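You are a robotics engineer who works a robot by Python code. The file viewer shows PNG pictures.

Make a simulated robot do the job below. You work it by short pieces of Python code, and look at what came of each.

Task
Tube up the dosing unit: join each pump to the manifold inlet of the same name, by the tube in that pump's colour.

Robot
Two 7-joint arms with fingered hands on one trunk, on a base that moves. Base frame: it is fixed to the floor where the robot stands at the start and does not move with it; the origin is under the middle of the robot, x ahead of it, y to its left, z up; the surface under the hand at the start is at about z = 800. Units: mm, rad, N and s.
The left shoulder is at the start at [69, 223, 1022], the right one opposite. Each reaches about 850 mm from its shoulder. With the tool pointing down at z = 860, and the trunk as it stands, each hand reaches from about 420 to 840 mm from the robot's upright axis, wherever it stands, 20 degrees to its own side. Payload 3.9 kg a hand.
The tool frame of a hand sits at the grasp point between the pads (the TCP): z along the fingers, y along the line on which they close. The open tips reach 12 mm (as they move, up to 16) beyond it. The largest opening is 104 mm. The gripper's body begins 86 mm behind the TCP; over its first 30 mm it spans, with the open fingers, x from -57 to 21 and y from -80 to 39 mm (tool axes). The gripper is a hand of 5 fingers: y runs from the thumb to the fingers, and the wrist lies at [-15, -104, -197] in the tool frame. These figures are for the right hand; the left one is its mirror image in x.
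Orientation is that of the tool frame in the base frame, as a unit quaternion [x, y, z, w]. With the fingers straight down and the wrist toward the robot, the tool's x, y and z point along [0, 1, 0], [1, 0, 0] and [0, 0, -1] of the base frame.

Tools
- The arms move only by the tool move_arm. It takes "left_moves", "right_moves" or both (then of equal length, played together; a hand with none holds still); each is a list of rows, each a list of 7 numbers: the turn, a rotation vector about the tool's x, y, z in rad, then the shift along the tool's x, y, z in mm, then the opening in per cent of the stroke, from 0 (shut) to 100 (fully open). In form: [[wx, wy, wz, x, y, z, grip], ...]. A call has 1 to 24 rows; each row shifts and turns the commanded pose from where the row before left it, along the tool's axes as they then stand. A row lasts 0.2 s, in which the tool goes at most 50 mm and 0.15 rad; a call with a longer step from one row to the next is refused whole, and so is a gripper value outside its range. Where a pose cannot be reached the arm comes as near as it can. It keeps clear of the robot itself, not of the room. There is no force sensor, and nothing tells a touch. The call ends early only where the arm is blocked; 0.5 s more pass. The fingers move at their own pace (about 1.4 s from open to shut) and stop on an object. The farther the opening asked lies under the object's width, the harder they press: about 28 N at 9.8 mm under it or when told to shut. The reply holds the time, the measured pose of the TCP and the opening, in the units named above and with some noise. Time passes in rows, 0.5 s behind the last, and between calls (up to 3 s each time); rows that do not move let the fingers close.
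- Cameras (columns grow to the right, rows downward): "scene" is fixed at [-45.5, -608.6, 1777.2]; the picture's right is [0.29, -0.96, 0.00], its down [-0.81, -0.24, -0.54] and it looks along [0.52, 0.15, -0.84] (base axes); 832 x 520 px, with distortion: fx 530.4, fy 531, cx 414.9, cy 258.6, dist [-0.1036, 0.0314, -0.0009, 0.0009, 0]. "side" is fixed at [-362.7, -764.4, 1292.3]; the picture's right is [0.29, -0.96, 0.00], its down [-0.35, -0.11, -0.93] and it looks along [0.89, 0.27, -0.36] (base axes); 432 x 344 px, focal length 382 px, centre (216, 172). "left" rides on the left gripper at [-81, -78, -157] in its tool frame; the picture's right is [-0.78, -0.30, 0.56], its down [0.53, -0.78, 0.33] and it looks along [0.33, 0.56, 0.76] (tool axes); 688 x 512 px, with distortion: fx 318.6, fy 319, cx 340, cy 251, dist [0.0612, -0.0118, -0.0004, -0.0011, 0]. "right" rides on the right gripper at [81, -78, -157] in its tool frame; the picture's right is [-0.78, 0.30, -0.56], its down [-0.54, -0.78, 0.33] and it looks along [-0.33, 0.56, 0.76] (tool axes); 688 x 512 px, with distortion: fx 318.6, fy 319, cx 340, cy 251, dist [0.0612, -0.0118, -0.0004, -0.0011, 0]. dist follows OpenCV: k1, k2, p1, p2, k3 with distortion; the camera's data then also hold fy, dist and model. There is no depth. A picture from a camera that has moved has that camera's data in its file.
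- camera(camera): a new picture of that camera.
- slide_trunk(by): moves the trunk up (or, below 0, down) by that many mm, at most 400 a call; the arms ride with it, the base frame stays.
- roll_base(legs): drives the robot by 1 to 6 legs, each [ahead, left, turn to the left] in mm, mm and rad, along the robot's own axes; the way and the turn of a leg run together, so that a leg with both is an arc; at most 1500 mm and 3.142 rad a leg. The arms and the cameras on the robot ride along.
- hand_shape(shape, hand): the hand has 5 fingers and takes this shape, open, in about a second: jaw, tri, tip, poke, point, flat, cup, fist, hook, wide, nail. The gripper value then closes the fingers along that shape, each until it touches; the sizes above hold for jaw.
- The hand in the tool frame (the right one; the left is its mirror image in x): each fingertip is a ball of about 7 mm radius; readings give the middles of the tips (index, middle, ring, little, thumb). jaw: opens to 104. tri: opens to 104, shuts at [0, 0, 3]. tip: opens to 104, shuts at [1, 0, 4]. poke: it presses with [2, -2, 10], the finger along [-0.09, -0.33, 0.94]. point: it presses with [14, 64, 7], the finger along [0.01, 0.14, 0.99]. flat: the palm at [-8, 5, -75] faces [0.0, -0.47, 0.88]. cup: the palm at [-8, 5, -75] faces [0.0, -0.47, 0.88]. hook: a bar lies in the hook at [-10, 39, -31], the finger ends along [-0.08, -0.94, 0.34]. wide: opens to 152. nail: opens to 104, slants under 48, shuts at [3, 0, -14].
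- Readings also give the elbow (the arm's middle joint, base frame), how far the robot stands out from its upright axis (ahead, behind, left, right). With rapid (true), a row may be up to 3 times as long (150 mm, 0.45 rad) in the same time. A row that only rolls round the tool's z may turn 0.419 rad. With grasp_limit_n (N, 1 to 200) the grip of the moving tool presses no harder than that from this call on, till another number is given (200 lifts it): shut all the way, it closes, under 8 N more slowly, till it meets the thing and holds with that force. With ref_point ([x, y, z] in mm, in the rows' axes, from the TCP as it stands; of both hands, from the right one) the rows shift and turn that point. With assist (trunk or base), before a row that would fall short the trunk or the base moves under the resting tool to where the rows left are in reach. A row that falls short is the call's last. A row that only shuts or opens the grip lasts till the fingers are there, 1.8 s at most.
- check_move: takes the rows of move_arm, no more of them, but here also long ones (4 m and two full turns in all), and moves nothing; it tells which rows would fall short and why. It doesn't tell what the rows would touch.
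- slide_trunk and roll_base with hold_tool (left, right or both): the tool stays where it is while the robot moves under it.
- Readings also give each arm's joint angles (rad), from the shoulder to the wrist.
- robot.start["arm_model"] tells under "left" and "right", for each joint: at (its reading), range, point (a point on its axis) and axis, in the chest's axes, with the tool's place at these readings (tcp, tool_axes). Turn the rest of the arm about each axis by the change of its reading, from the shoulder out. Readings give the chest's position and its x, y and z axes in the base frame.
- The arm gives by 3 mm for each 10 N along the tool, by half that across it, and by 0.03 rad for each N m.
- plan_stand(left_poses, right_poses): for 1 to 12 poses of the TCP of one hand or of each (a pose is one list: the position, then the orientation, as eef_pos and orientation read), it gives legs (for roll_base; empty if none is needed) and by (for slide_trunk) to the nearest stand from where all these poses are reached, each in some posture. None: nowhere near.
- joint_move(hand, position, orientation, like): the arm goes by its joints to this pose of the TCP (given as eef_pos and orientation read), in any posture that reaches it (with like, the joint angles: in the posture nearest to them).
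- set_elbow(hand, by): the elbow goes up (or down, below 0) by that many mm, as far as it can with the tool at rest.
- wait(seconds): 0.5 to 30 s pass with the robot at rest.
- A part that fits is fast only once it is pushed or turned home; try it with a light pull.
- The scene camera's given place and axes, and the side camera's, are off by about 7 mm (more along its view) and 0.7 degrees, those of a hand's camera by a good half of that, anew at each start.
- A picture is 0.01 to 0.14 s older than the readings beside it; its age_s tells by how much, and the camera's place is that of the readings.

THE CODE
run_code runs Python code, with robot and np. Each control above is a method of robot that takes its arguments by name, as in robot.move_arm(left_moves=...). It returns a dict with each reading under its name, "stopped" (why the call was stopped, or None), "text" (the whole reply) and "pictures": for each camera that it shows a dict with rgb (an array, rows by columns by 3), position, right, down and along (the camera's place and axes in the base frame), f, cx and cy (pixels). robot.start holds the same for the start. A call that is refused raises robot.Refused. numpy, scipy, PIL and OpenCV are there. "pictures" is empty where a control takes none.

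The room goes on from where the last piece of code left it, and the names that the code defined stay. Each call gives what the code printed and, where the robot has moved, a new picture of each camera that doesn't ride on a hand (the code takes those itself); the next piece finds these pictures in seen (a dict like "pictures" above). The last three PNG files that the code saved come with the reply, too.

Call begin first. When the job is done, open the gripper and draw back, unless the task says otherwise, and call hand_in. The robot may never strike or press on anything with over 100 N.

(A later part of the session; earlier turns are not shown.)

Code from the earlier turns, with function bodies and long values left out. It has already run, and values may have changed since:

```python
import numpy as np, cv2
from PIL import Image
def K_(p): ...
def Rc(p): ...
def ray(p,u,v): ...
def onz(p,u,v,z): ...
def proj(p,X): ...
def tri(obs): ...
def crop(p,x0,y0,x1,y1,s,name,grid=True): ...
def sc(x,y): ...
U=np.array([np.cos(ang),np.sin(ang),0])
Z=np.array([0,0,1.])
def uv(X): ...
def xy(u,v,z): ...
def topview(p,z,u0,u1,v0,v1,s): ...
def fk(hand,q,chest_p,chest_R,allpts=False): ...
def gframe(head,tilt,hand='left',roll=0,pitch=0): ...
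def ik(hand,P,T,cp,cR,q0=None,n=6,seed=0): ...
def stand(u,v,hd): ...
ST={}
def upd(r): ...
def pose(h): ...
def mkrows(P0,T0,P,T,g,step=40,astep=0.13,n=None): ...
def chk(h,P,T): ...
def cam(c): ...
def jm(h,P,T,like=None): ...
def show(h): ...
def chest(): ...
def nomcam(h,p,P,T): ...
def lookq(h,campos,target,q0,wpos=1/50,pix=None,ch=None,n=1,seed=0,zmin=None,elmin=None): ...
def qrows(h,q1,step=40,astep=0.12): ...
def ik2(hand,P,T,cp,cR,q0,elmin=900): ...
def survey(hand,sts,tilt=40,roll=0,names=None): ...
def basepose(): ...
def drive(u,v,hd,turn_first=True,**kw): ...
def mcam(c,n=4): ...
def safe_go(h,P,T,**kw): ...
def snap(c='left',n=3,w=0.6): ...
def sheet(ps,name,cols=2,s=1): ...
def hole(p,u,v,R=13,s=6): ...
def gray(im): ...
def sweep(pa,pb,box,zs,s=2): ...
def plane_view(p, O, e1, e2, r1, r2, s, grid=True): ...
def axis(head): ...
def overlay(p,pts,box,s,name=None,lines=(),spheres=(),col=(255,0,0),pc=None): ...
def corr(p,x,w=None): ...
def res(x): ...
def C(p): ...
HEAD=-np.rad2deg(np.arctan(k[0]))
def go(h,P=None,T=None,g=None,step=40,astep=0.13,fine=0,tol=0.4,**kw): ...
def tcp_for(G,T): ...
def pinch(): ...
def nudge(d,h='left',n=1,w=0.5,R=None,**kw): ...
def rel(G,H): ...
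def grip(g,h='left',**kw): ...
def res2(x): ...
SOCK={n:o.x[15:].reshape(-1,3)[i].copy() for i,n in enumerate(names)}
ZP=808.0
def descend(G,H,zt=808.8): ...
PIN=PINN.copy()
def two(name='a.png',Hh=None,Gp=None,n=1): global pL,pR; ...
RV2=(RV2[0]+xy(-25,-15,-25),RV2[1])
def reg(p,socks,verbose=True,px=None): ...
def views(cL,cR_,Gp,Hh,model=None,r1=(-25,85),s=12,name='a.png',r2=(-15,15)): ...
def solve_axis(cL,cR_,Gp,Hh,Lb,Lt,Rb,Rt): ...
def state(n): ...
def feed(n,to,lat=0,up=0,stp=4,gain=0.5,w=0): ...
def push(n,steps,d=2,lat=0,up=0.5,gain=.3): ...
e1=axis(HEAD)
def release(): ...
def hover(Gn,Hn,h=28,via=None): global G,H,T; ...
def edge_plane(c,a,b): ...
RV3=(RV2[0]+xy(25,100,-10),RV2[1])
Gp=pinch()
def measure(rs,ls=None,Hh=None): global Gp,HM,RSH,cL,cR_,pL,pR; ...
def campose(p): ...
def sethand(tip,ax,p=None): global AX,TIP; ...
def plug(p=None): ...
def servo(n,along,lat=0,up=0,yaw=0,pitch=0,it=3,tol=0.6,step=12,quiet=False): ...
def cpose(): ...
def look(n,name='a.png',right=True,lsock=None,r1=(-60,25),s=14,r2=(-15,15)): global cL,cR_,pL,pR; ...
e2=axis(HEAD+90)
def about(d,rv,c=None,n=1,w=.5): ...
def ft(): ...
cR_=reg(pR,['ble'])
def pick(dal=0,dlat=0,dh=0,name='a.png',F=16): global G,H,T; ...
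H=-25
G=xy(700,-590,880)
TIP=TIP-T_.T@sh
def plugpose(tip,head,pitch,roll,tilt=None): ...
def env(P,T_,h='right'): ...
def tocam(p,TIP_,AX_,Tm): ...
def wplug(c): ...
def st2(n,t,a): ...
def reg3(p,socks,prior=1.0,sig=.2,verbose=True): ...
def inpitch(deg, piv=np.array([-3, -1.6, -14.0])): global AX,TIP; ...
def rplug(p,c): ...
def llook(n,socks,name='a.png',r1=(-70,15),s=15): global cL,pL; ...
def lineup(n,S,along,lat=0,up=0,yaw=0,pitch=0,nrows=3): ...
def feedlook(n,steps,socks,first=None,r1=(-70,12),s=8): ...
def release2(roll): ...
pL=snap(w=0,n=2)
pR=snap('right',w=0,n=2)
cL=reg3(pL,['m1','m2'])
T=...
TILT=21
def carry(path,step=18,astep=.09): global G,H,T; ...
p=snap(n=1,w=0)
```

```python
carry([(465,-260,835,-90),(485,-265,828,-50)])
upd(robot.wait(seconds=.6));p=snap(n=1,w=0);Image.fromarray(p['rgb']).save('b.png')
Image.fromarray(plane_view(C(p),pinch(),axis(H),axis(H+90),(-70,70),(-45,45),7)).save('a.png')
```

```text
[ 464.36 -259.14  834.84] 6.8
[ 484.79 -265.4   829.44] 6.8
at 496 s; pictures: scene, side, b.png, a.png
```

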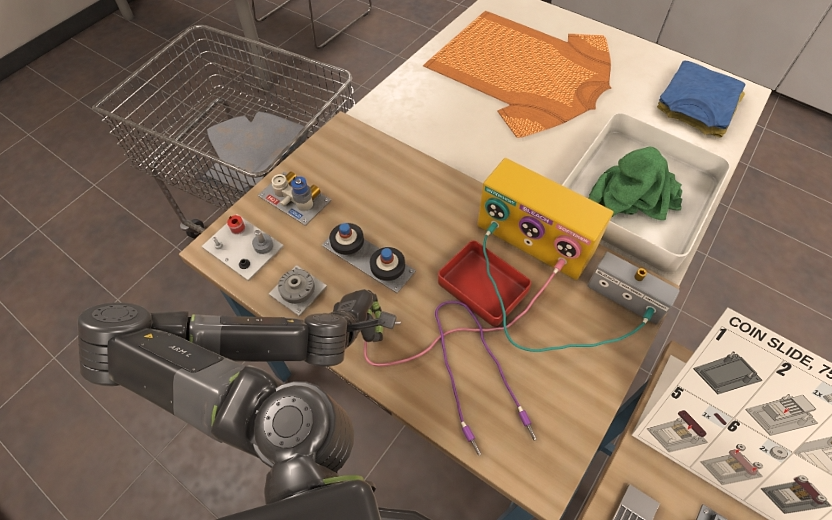

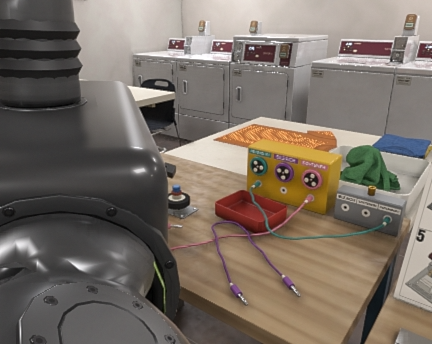

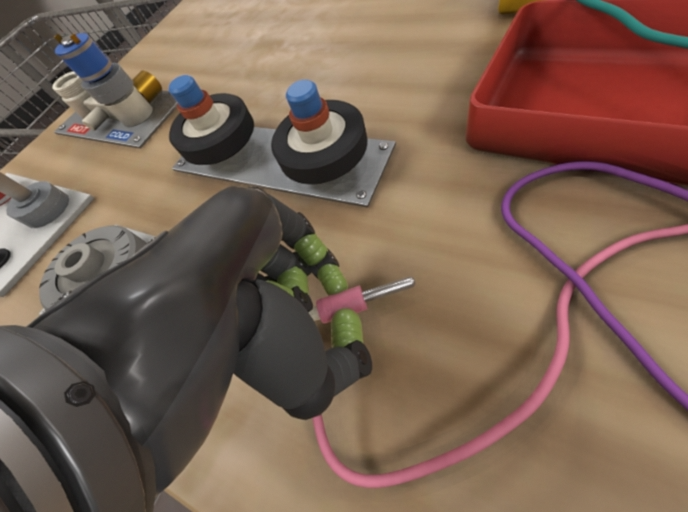

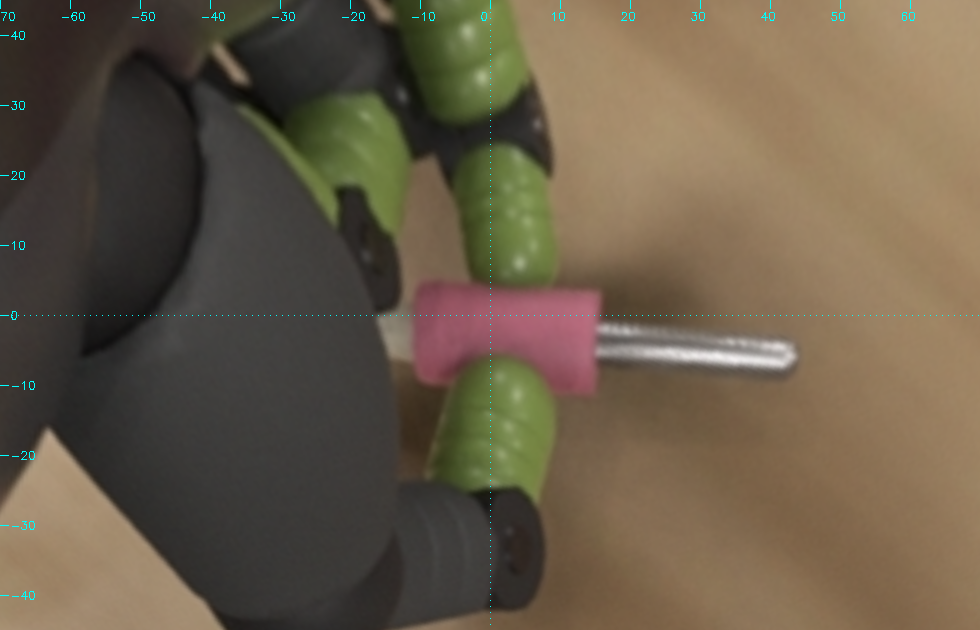

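```python
def laydown():
    P,T_=cpose();d=(P+T_@PIN)[2]-ZP
    nudge(-Z*(d-4),n=max(1,int(d/6)),w=.5)
    P,T_=cpose();d=(P+T_@PIN)[2]-ZP;print('gap',d)
    nudge(-Z*(d+1.2),n=2,w=.5);print(uv(pinch()),ft())
    grip(28);upd(robot.wait(seconds=.6))
    nudge(Z*28,n=3,w=.6)
    p=snap(n=1,w=0);return plane_view(C(p),xy(*uv(pinch())[:2],ZP),axis(H),axis(H+90),(-70,70),(-45,45),7)
carry([(490,-265,822,-60)])
im=laydown();Image.fromarray(im).save('b.png')
nudge(Z*30,n=2,w=0)
ps=cam('scene');Image.fromarray(topview(ps,805,330,700,-700,-150,2)).save('a.png')
```

```text
[ 491.13 -264.73  819.86] 6.8
gap 5.374172682933022
[ 492.59 -264.54  807.65] (7.3, [-3.8, 9.3, -13.8], [-1.7, -12.8, -16.4])
grip 28 29.6 [-2.0, 20.0, -13.7] [-2.3, -21.4, -16.0]
at 505 s; pictures: scene, side, b.png, a.png
```

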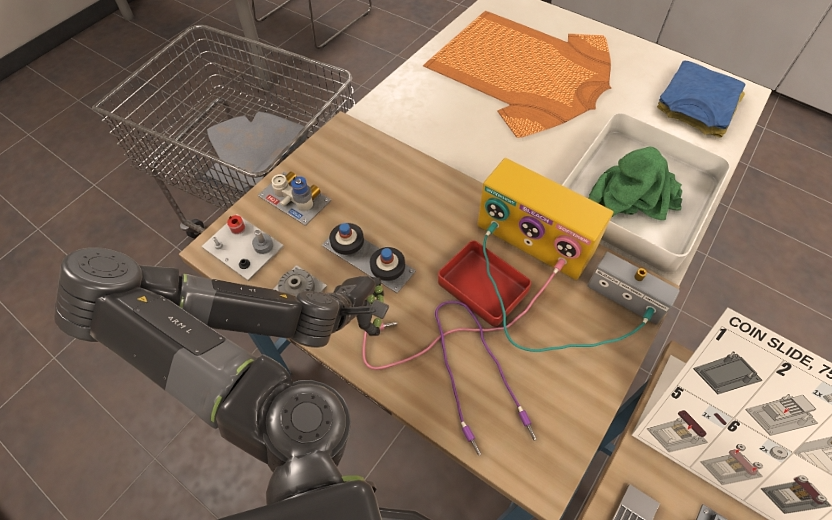

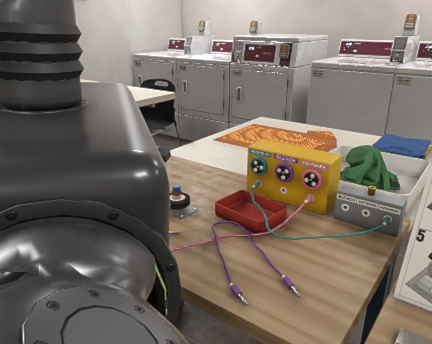

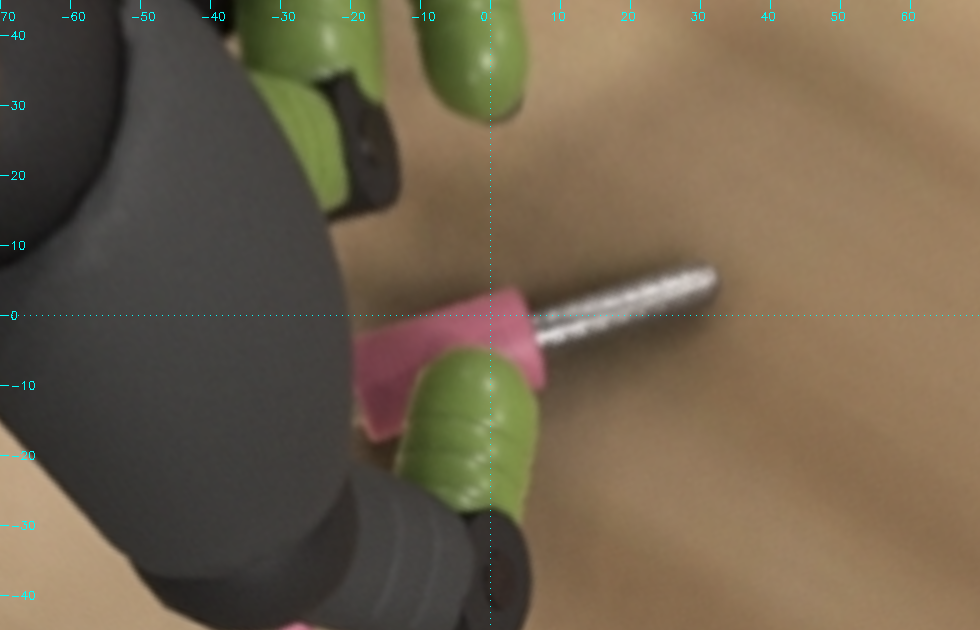

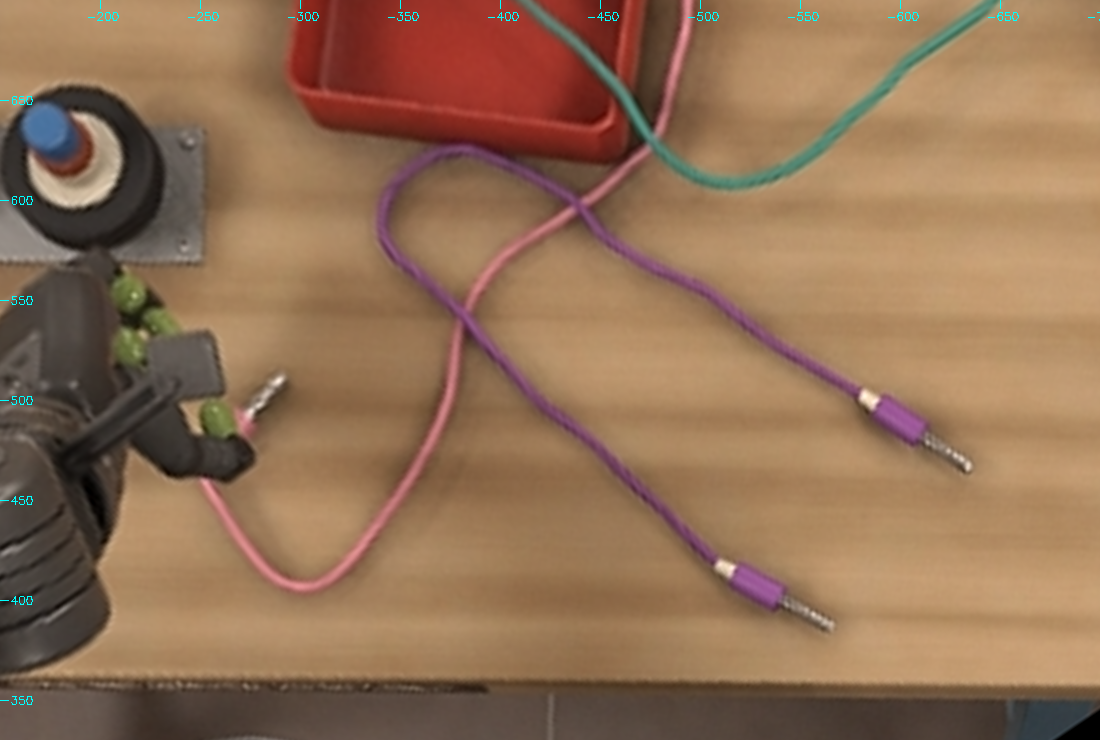

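```python
P2POS=(xy(483,-262,808),-41)
T=gframe(-100,21);safe_go('left',tcp_for(xy(530,-430,875),T),T,step=30)
hover(xy(484,-596,808),-122,via=50)
print(env(*RV3))
```

```text
left uvz [ 482.67 -597.81  822.9 ] q [1.155, 1.377, -1.705, 2.314, 0.389, -0.73, 1.674] elbow [ 460.63 -190.65 1115.3 ] w 28.9
[-0.07 -0.12 29.03]
(array([ 443.86, -726.45,  827.73]), array([ 592.1 , -553.63,  958.77]))
at 510 s; pictures: scene, side, a.png
```

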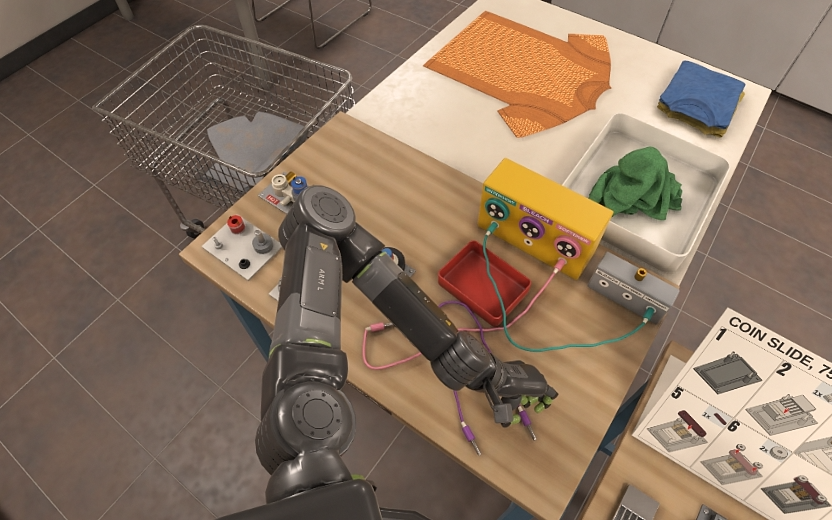

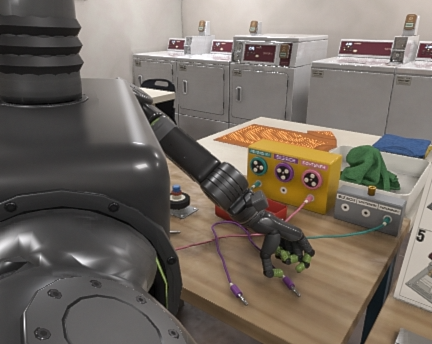

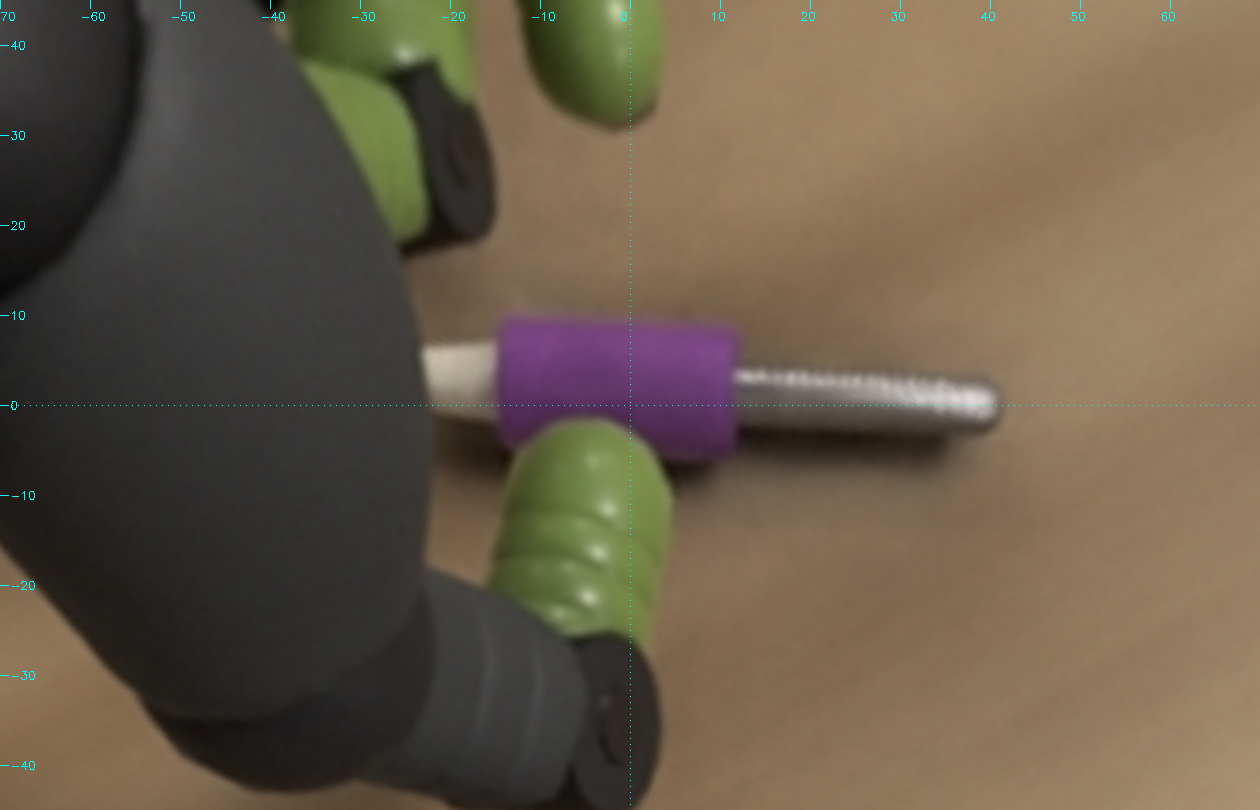

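```python
pick(-3.2,1.6,-3)
```

```text
[-0.81 -1.37  4.96]
[-0.54  0.25  0.65] 29.1 [-2.0, 22.4, -14.0] [-1.3, -23.0, -14.3]
grip 0 10.3 [-3.8, 10.4, -13.9] [-4.1, -14.9, -14.6]
[-1.07 -0.23 -0.75] 9.0 [-2.5, 9.4, -14.1] [-2.6, -14.5, -16.2]
[-0.79  0.47 12.7 ] 9.4 [-4.2, 9.5, -14.3] [-2.7, -14.1, -14.3]
grip 0 8.1 [-3.5, 9.6, -12.6] [-2.7, -14.1, -14.3]
8.1 [-3.5, 9.6, -12.6] [-2.7, -14.1, -14.3]
at 520 s; pictures: scene, side, a.png
```

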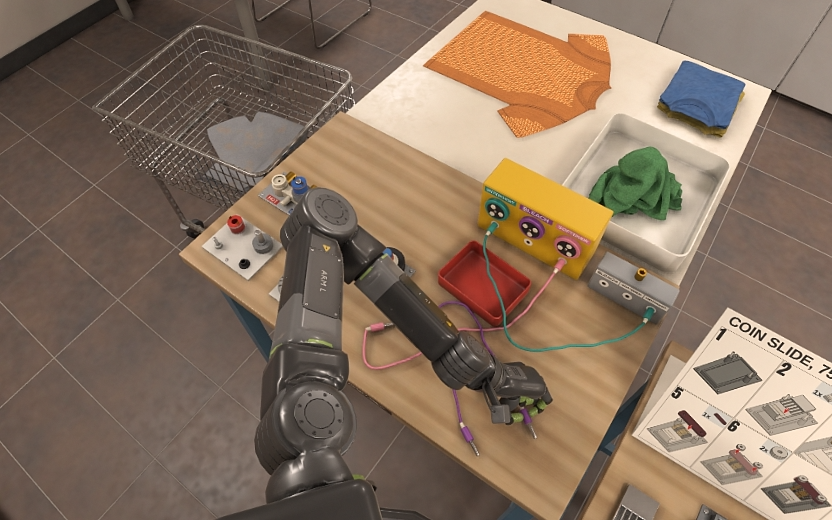

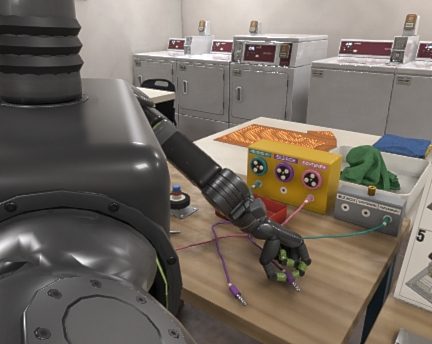

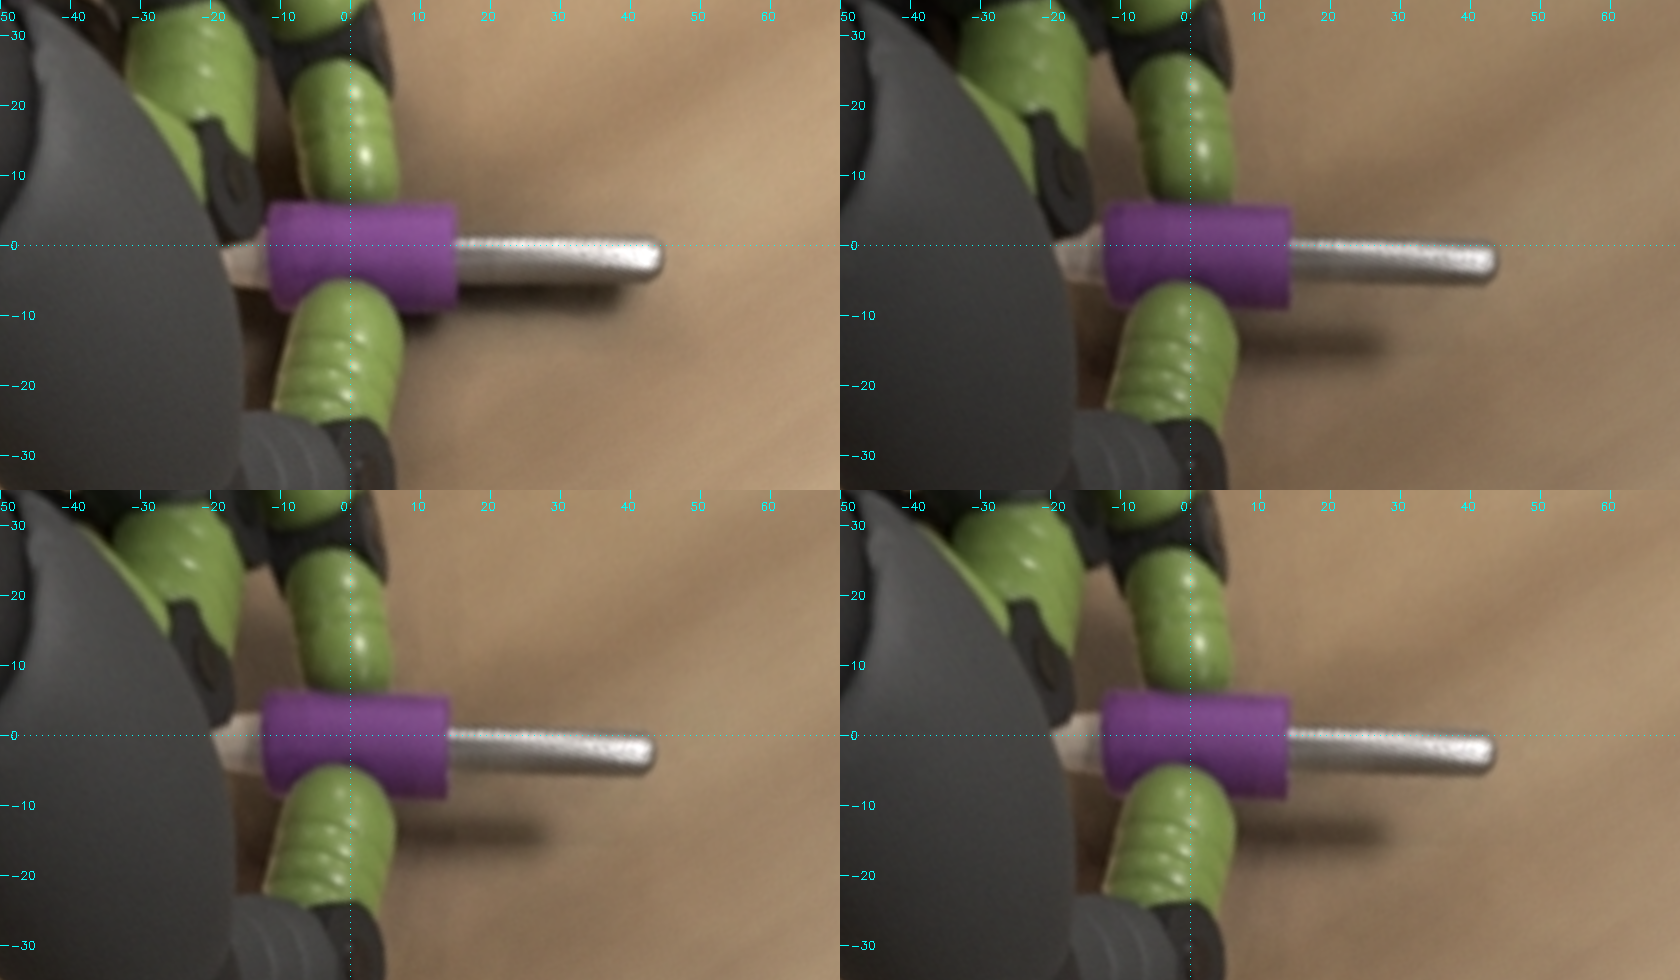

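```python
carry([(495,-580,870,-115),(560,-530,935,-85),(650,-470,950,-45),(700,-430,915,-15),(725,-423,885,-5)])
RV3b=(RV3[0]+12*Z-10*U,RV3[1])
safe_go('right',xy(440,-720,965),RV2[1]);safe_go('right',*RV3b,step=25);show('right')
measure(['ble'])
```

```text
[ 494.89 -579.02  870.84] 8.0
[ 559.75 -530.59  937.34] 8.0
[ 648.96 -470.67  947.74] 8.0
[ 701.21 -429.28  914.66] 8.0
[ 725.92 -423.94  885.33] 8.0
right uvz [ 546.97 -591.81  938.9 ] q [0.972, -0.016, -1.302, 1.112, 2.381, -0.707, 1.417] elbow [ 152.04 -890.75  959.1 ] w 12.5
right ble px err [ 0.55 -0.19] shift [ 0.32 -0.05  0.65] area 18.6
at 533 s; pictures: scene, side, a.png, b.png
```

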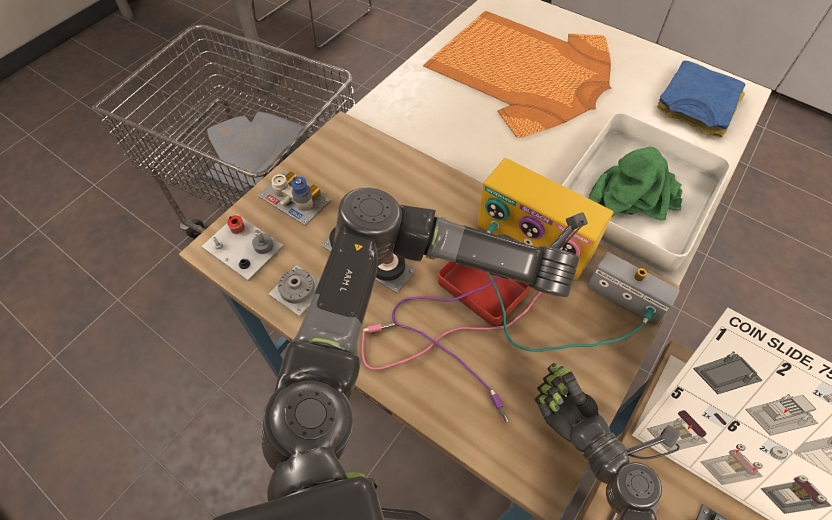

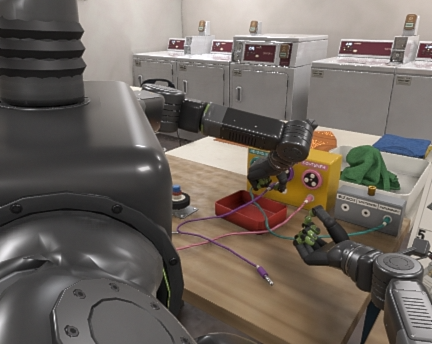

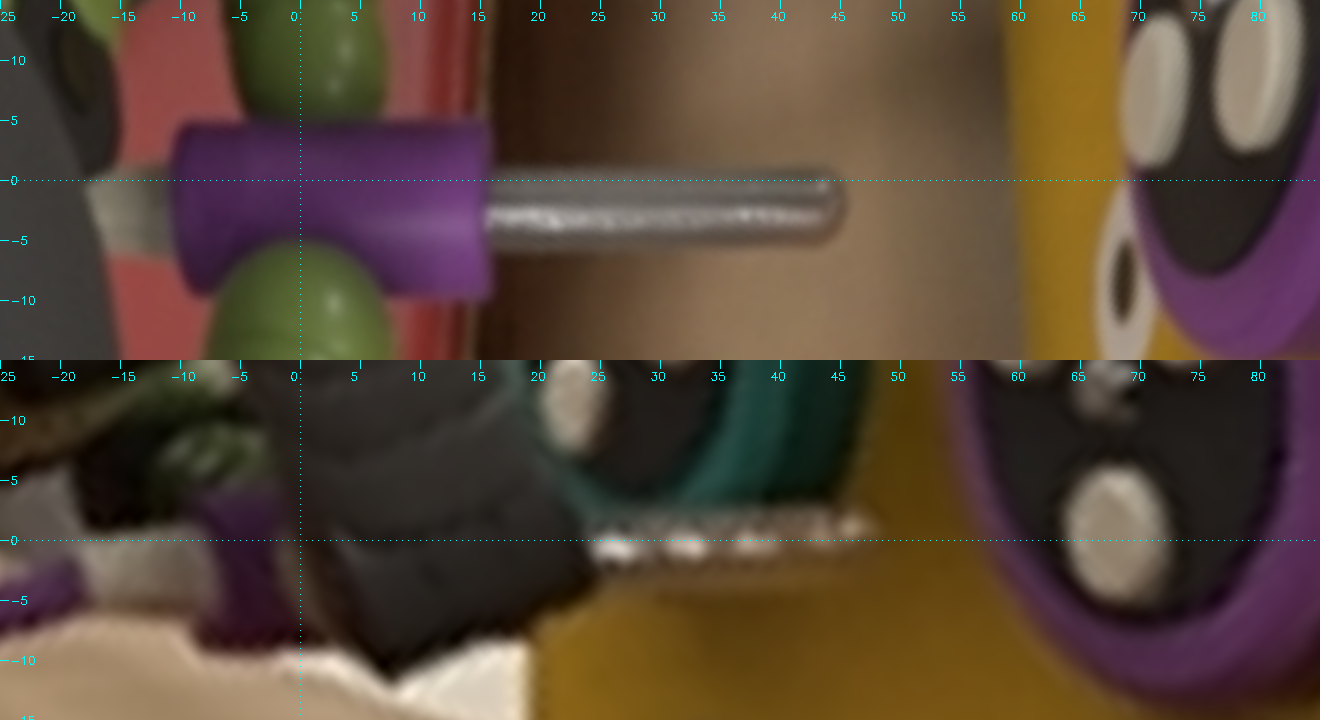

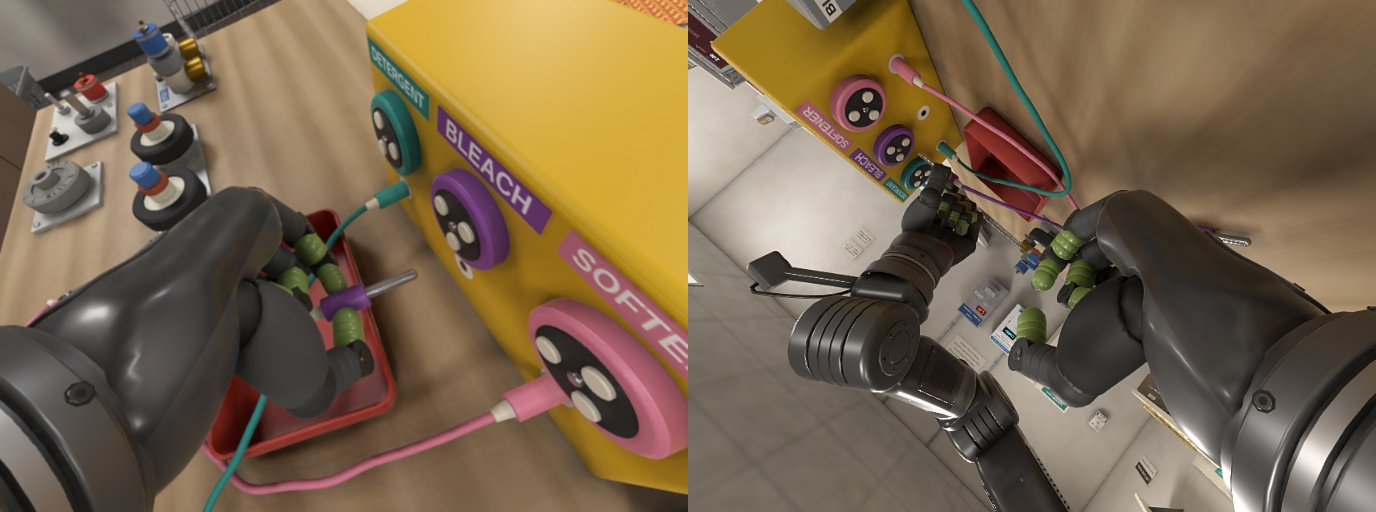

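```python
t,ax=solve_axis(cL,cR_,Gp,HM,(-8,-2.45),(45.5,-2.0),(-10,-2.2),(47.5,0.0));sethand(t,ax)
print(uv(t),uv(ax),state('ble'))
c_=reg(pL,['ble'])
print('tray far rim from left cam',[uv(onz(C(pL),x,y,841)) for x,y in [(362,275),(375,320),(392,378)]])
servo('ble',-22,0,22,0,-5,it=1,step=8)
servo('ble',-12,0,5,0,-6,it=2,step=6)
o=look('ble',right=['ble'],r1=(-85,15),s=13)
Image.fromarray(np.hstack([pL['rgb'],pR['rgb']])).save('b.png');print(state('ble'),ft())
```

```text
TIP [-45.75  -2.19   2.16] AX [-0.945, -0.01, 0.326]
[ 771.65 -429.7   885.2 ] [ 0.99 -0.1   0.04] [-38.75  -9.59  44.14  -4.34   2.28]
left ble px err [-1.27  0.29] shift [ 0.75 -0.28  0.16] area 32.7
tray far rim from left cam [array([ 746.74, -393.2 ,  841.  ]), array([ 740.35, -427.5 ,  841.  ]), array([ 733.71, -463.8 ,  841.  ])]
  servo [-22.08   1.32  21.87  -0.31  -4.78]
  servo [-13.02  -0.97   6.06  -0.02  -6.1 ]
  servo [-12.26  -0.67   5.88  -0.03  -6.  ]
right ble px err [-0.61 -0.34] shift [-0.63  0.37 -0.29] area 18.5
[-12.26  -0.67   5.88  -0.03  -6.  ] (7.4, [-3.5, 9.6, -12.6], [-2.7, -14.1, -14.3])
at 538 s; pictures: scene, side, a.png, b.png
```

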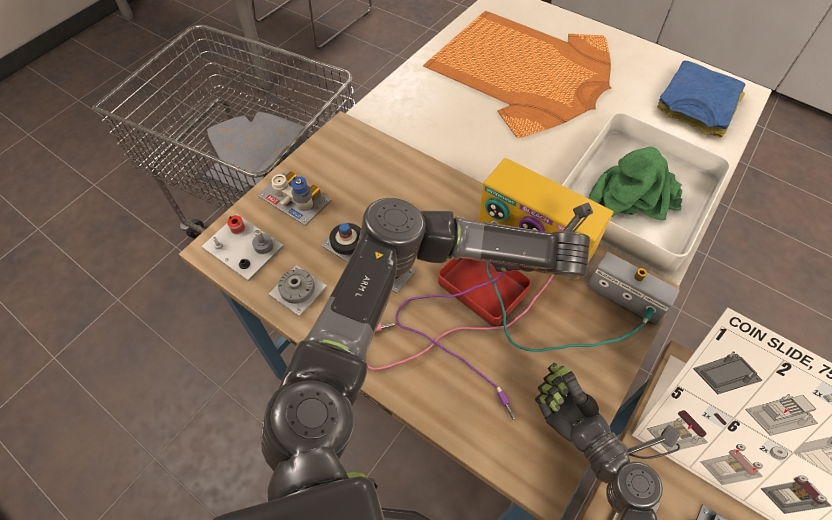

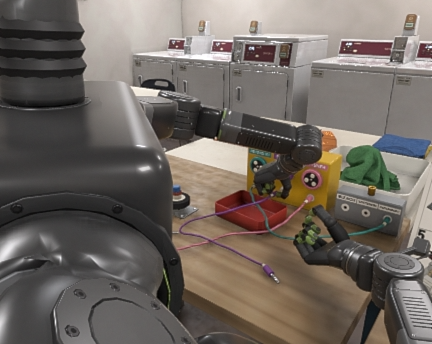

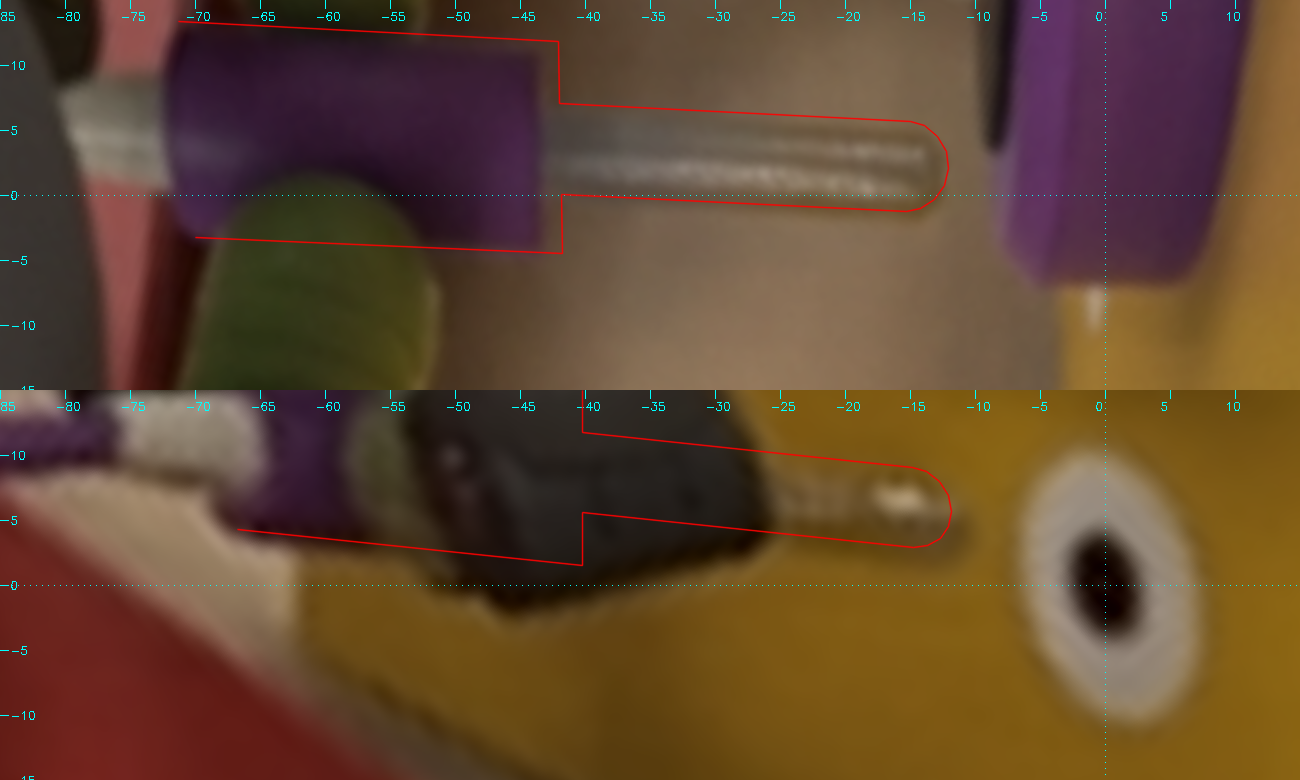

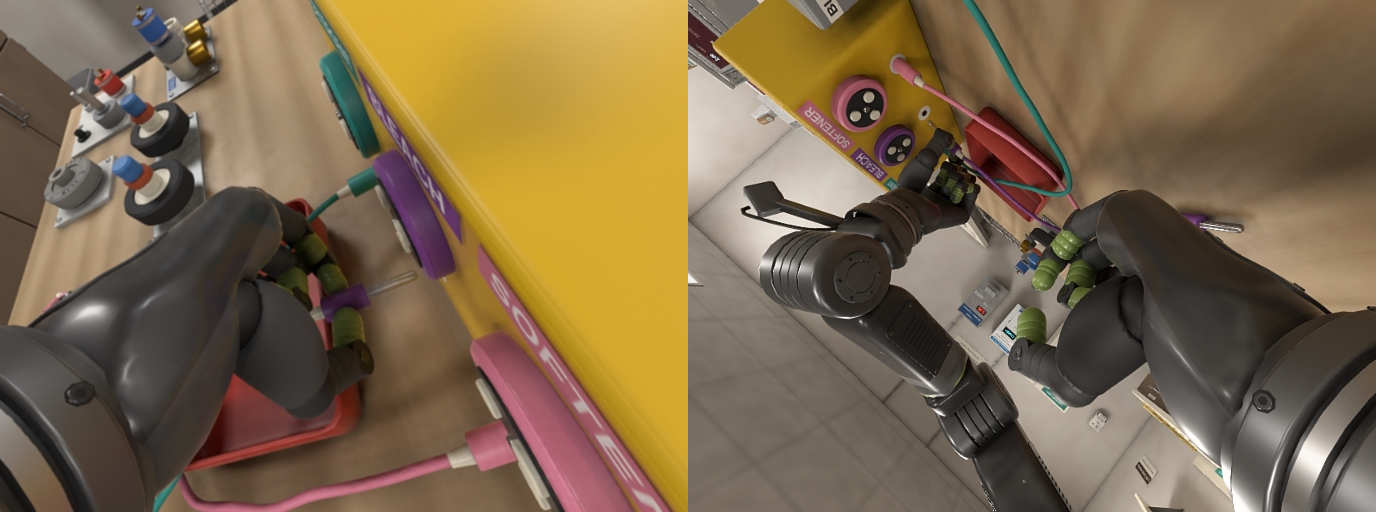

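```python
nudge(7*e1+0.8*e2-4.2*Z,n=2)
o=look('ble',right=['ble'],r1=(-85,15),s=13);print(state('ble'),ft())
x,y=proj(cR_,SOCK['ble']);crop(pR,x-25,y-25,x+65,y+65,9,'b.png')
```

```text
right ble px err [-0.62 -0.38] shift [-0.63  0.38 -0.26] area 18.2
[-5.57  0.22  0.8   0.04 -6.08] (7.4, [-3.5, 9.6, -12.6], [-2.7, -14.1, -14.3])
at 539 s; pictures: scene, side, a.png, b.png
```

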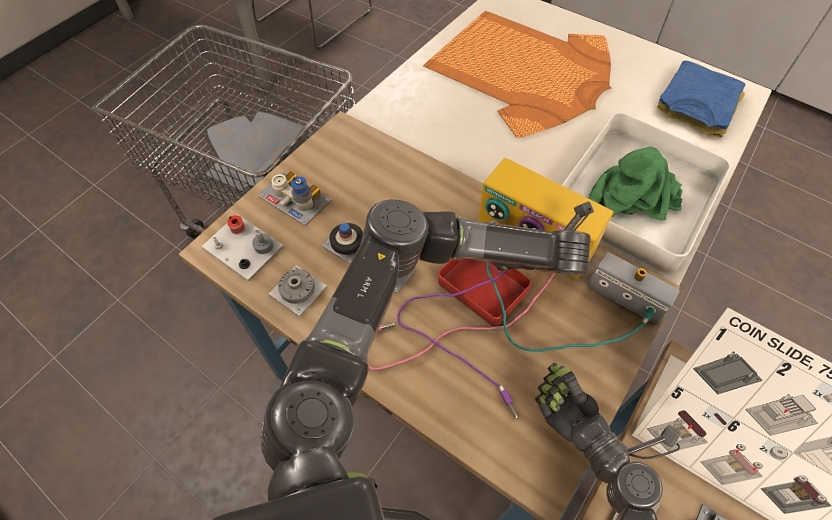

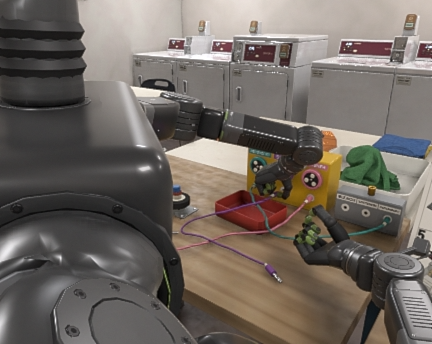

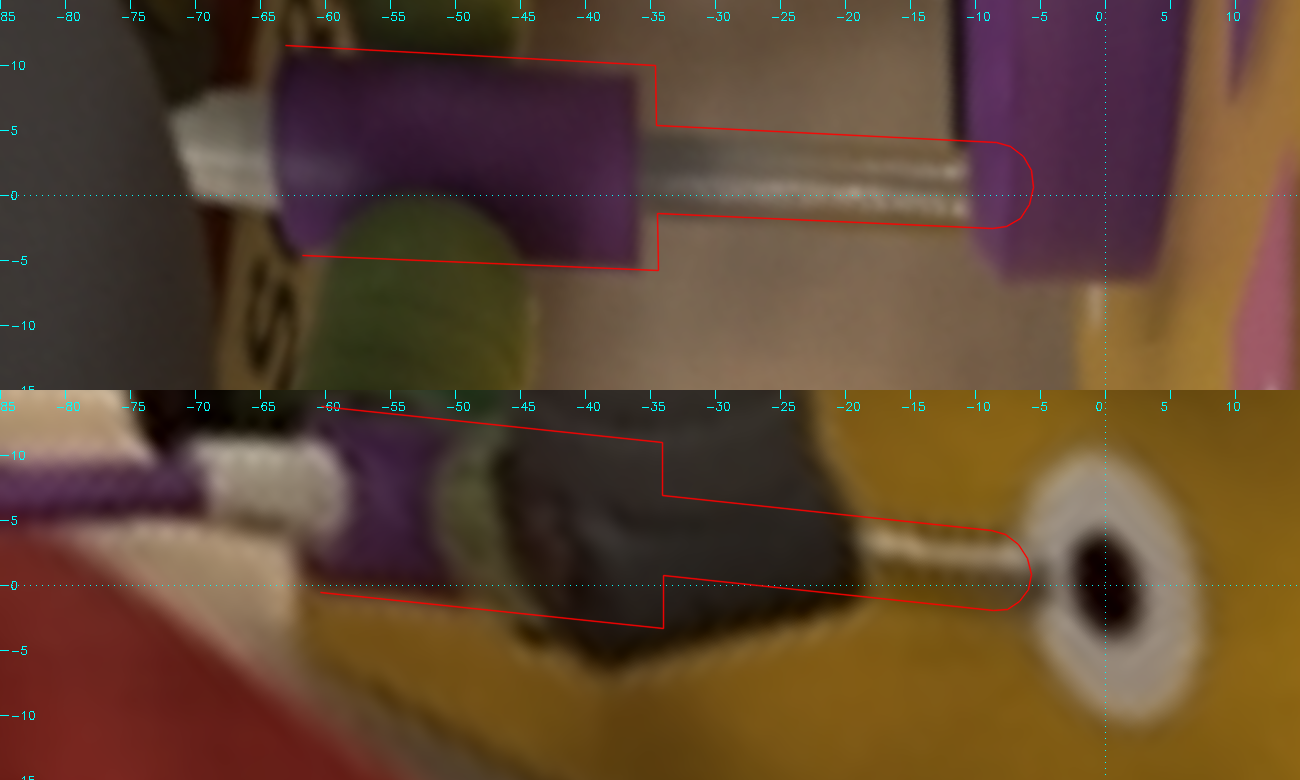

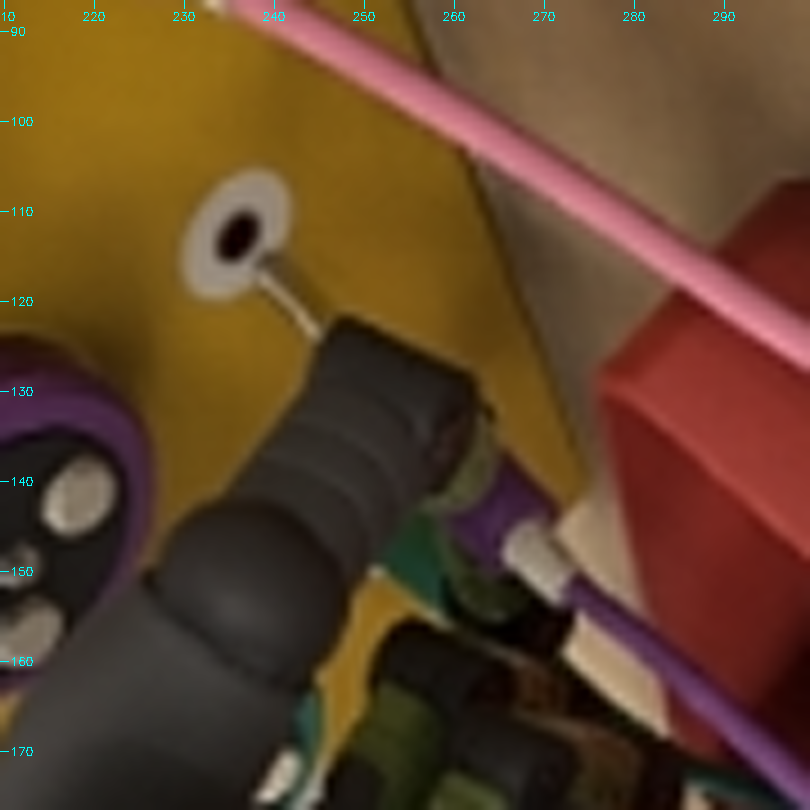

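```python
def rview(n,r1=(-75,15),s=7):
    p=snap('right',w=0,n=2);c=C(p);c=dict(c);c['position']=np.array(cR_['position'])
    return views(None,c,SOCK[n],HEAD,plug(),r1=r1,s=s,name=None)[0]
def lview(n,r1=(-75,15),s=7):
    p=snap(w=0,n=1);c=dict(C(p));c['position']=c['position']+(pose('left')[0]-campose(p)[0])/2
    return views(c,None,SOCK[n],HEAD,plug(),r1=r1,s=s,name=None)[0]
ims=[]
for d in (3.5,3,2.5):
    nudge(d*e1-0.12*Z);print(state('ble'),ft());ims+=[lview('ble'),rview('ble')]
sheet(ims,'a.png')
```

```text
[-1.76  0.64  1.11  0.1  -6.22] (7.4, [-3.5, 9.6, -12.6], [-2.7, -14.1, -14.3])
[ 1.52  0.39  1.36  0.02 -6.09] (7.4, [-3.5, 9.6, -12.6], [-2.7, -14.1, -14.3])
[ 4.61  0.57  0.76 -0.05 -6.16] (7.4, [-3.5, 9.6, -12.6], [-2.7, -14.1, -14.3])
at 543 s; pictures: scene, side, a.png
```

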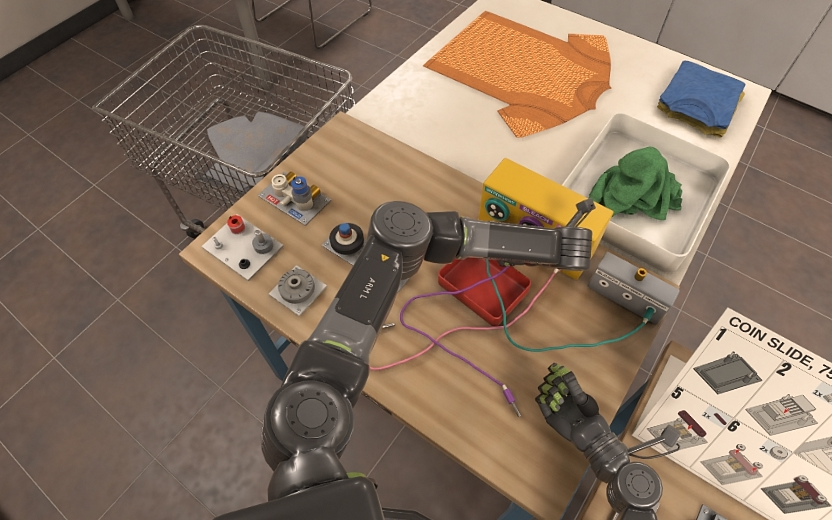

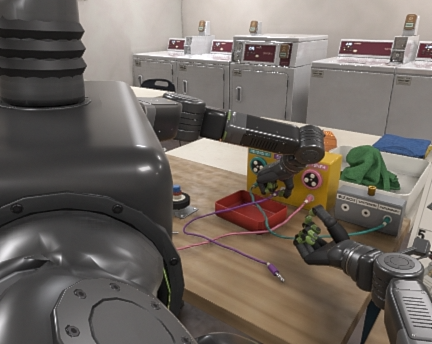

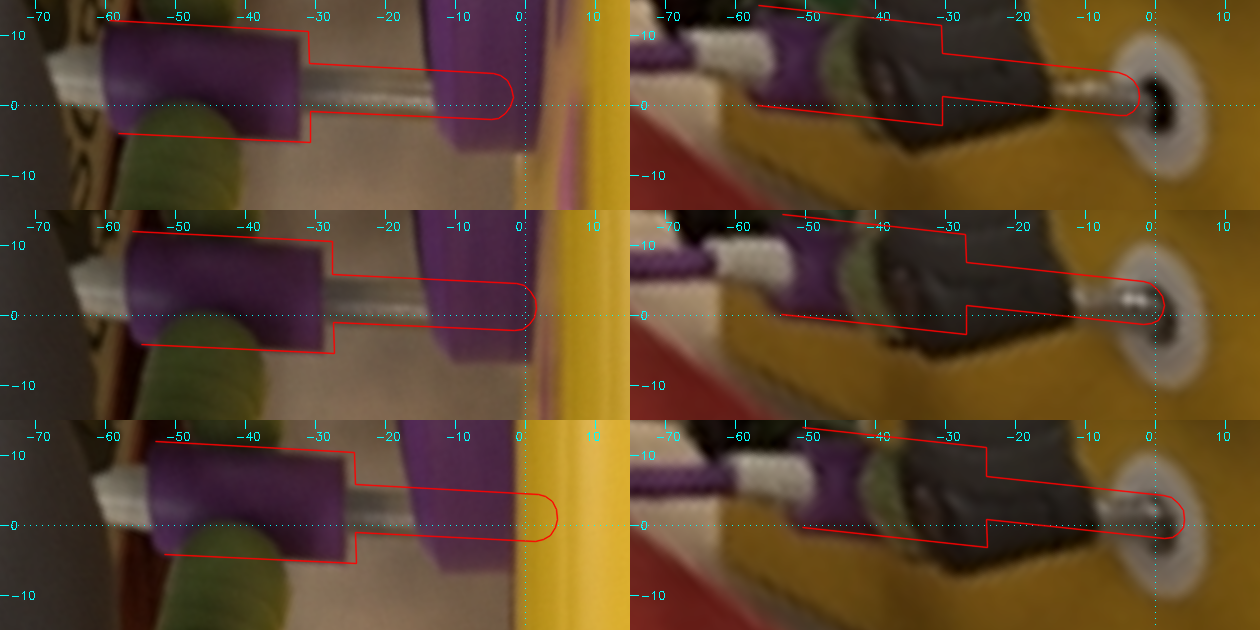

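```python
ims=[]
for d,dz,dp in ((1.5,-.5,3.1),(2,-.4,3.1),(3,0,0)):
    about(d*e1+dz*Z-0.15*e2,-e2*np.deg2rad(dp),c=TIP,n=2);print(state('ble'),ft());ims+=[lview('ble'),rview('ble')]
sheet(ims,'a.png')
```

```text
[ 5.95  1.09  0.4  -0.04 -3.42] (7.4, [-3.5, 9.6, -12.6], [-2.7, -14.1, -14.3])
[6.7  0.35 0.38 0.   0.07] (7.4, [-3.5, 9.6, -12.6], [-2.7, -14.1, -14.3])
[10.65 -0.1   0.68  0.12 -0.01] (7.7, [-3.5, 9.9, -14.4], [-2.8, -13.1, -15.4])
at 547 s; pictures: scene, side, a.png
```

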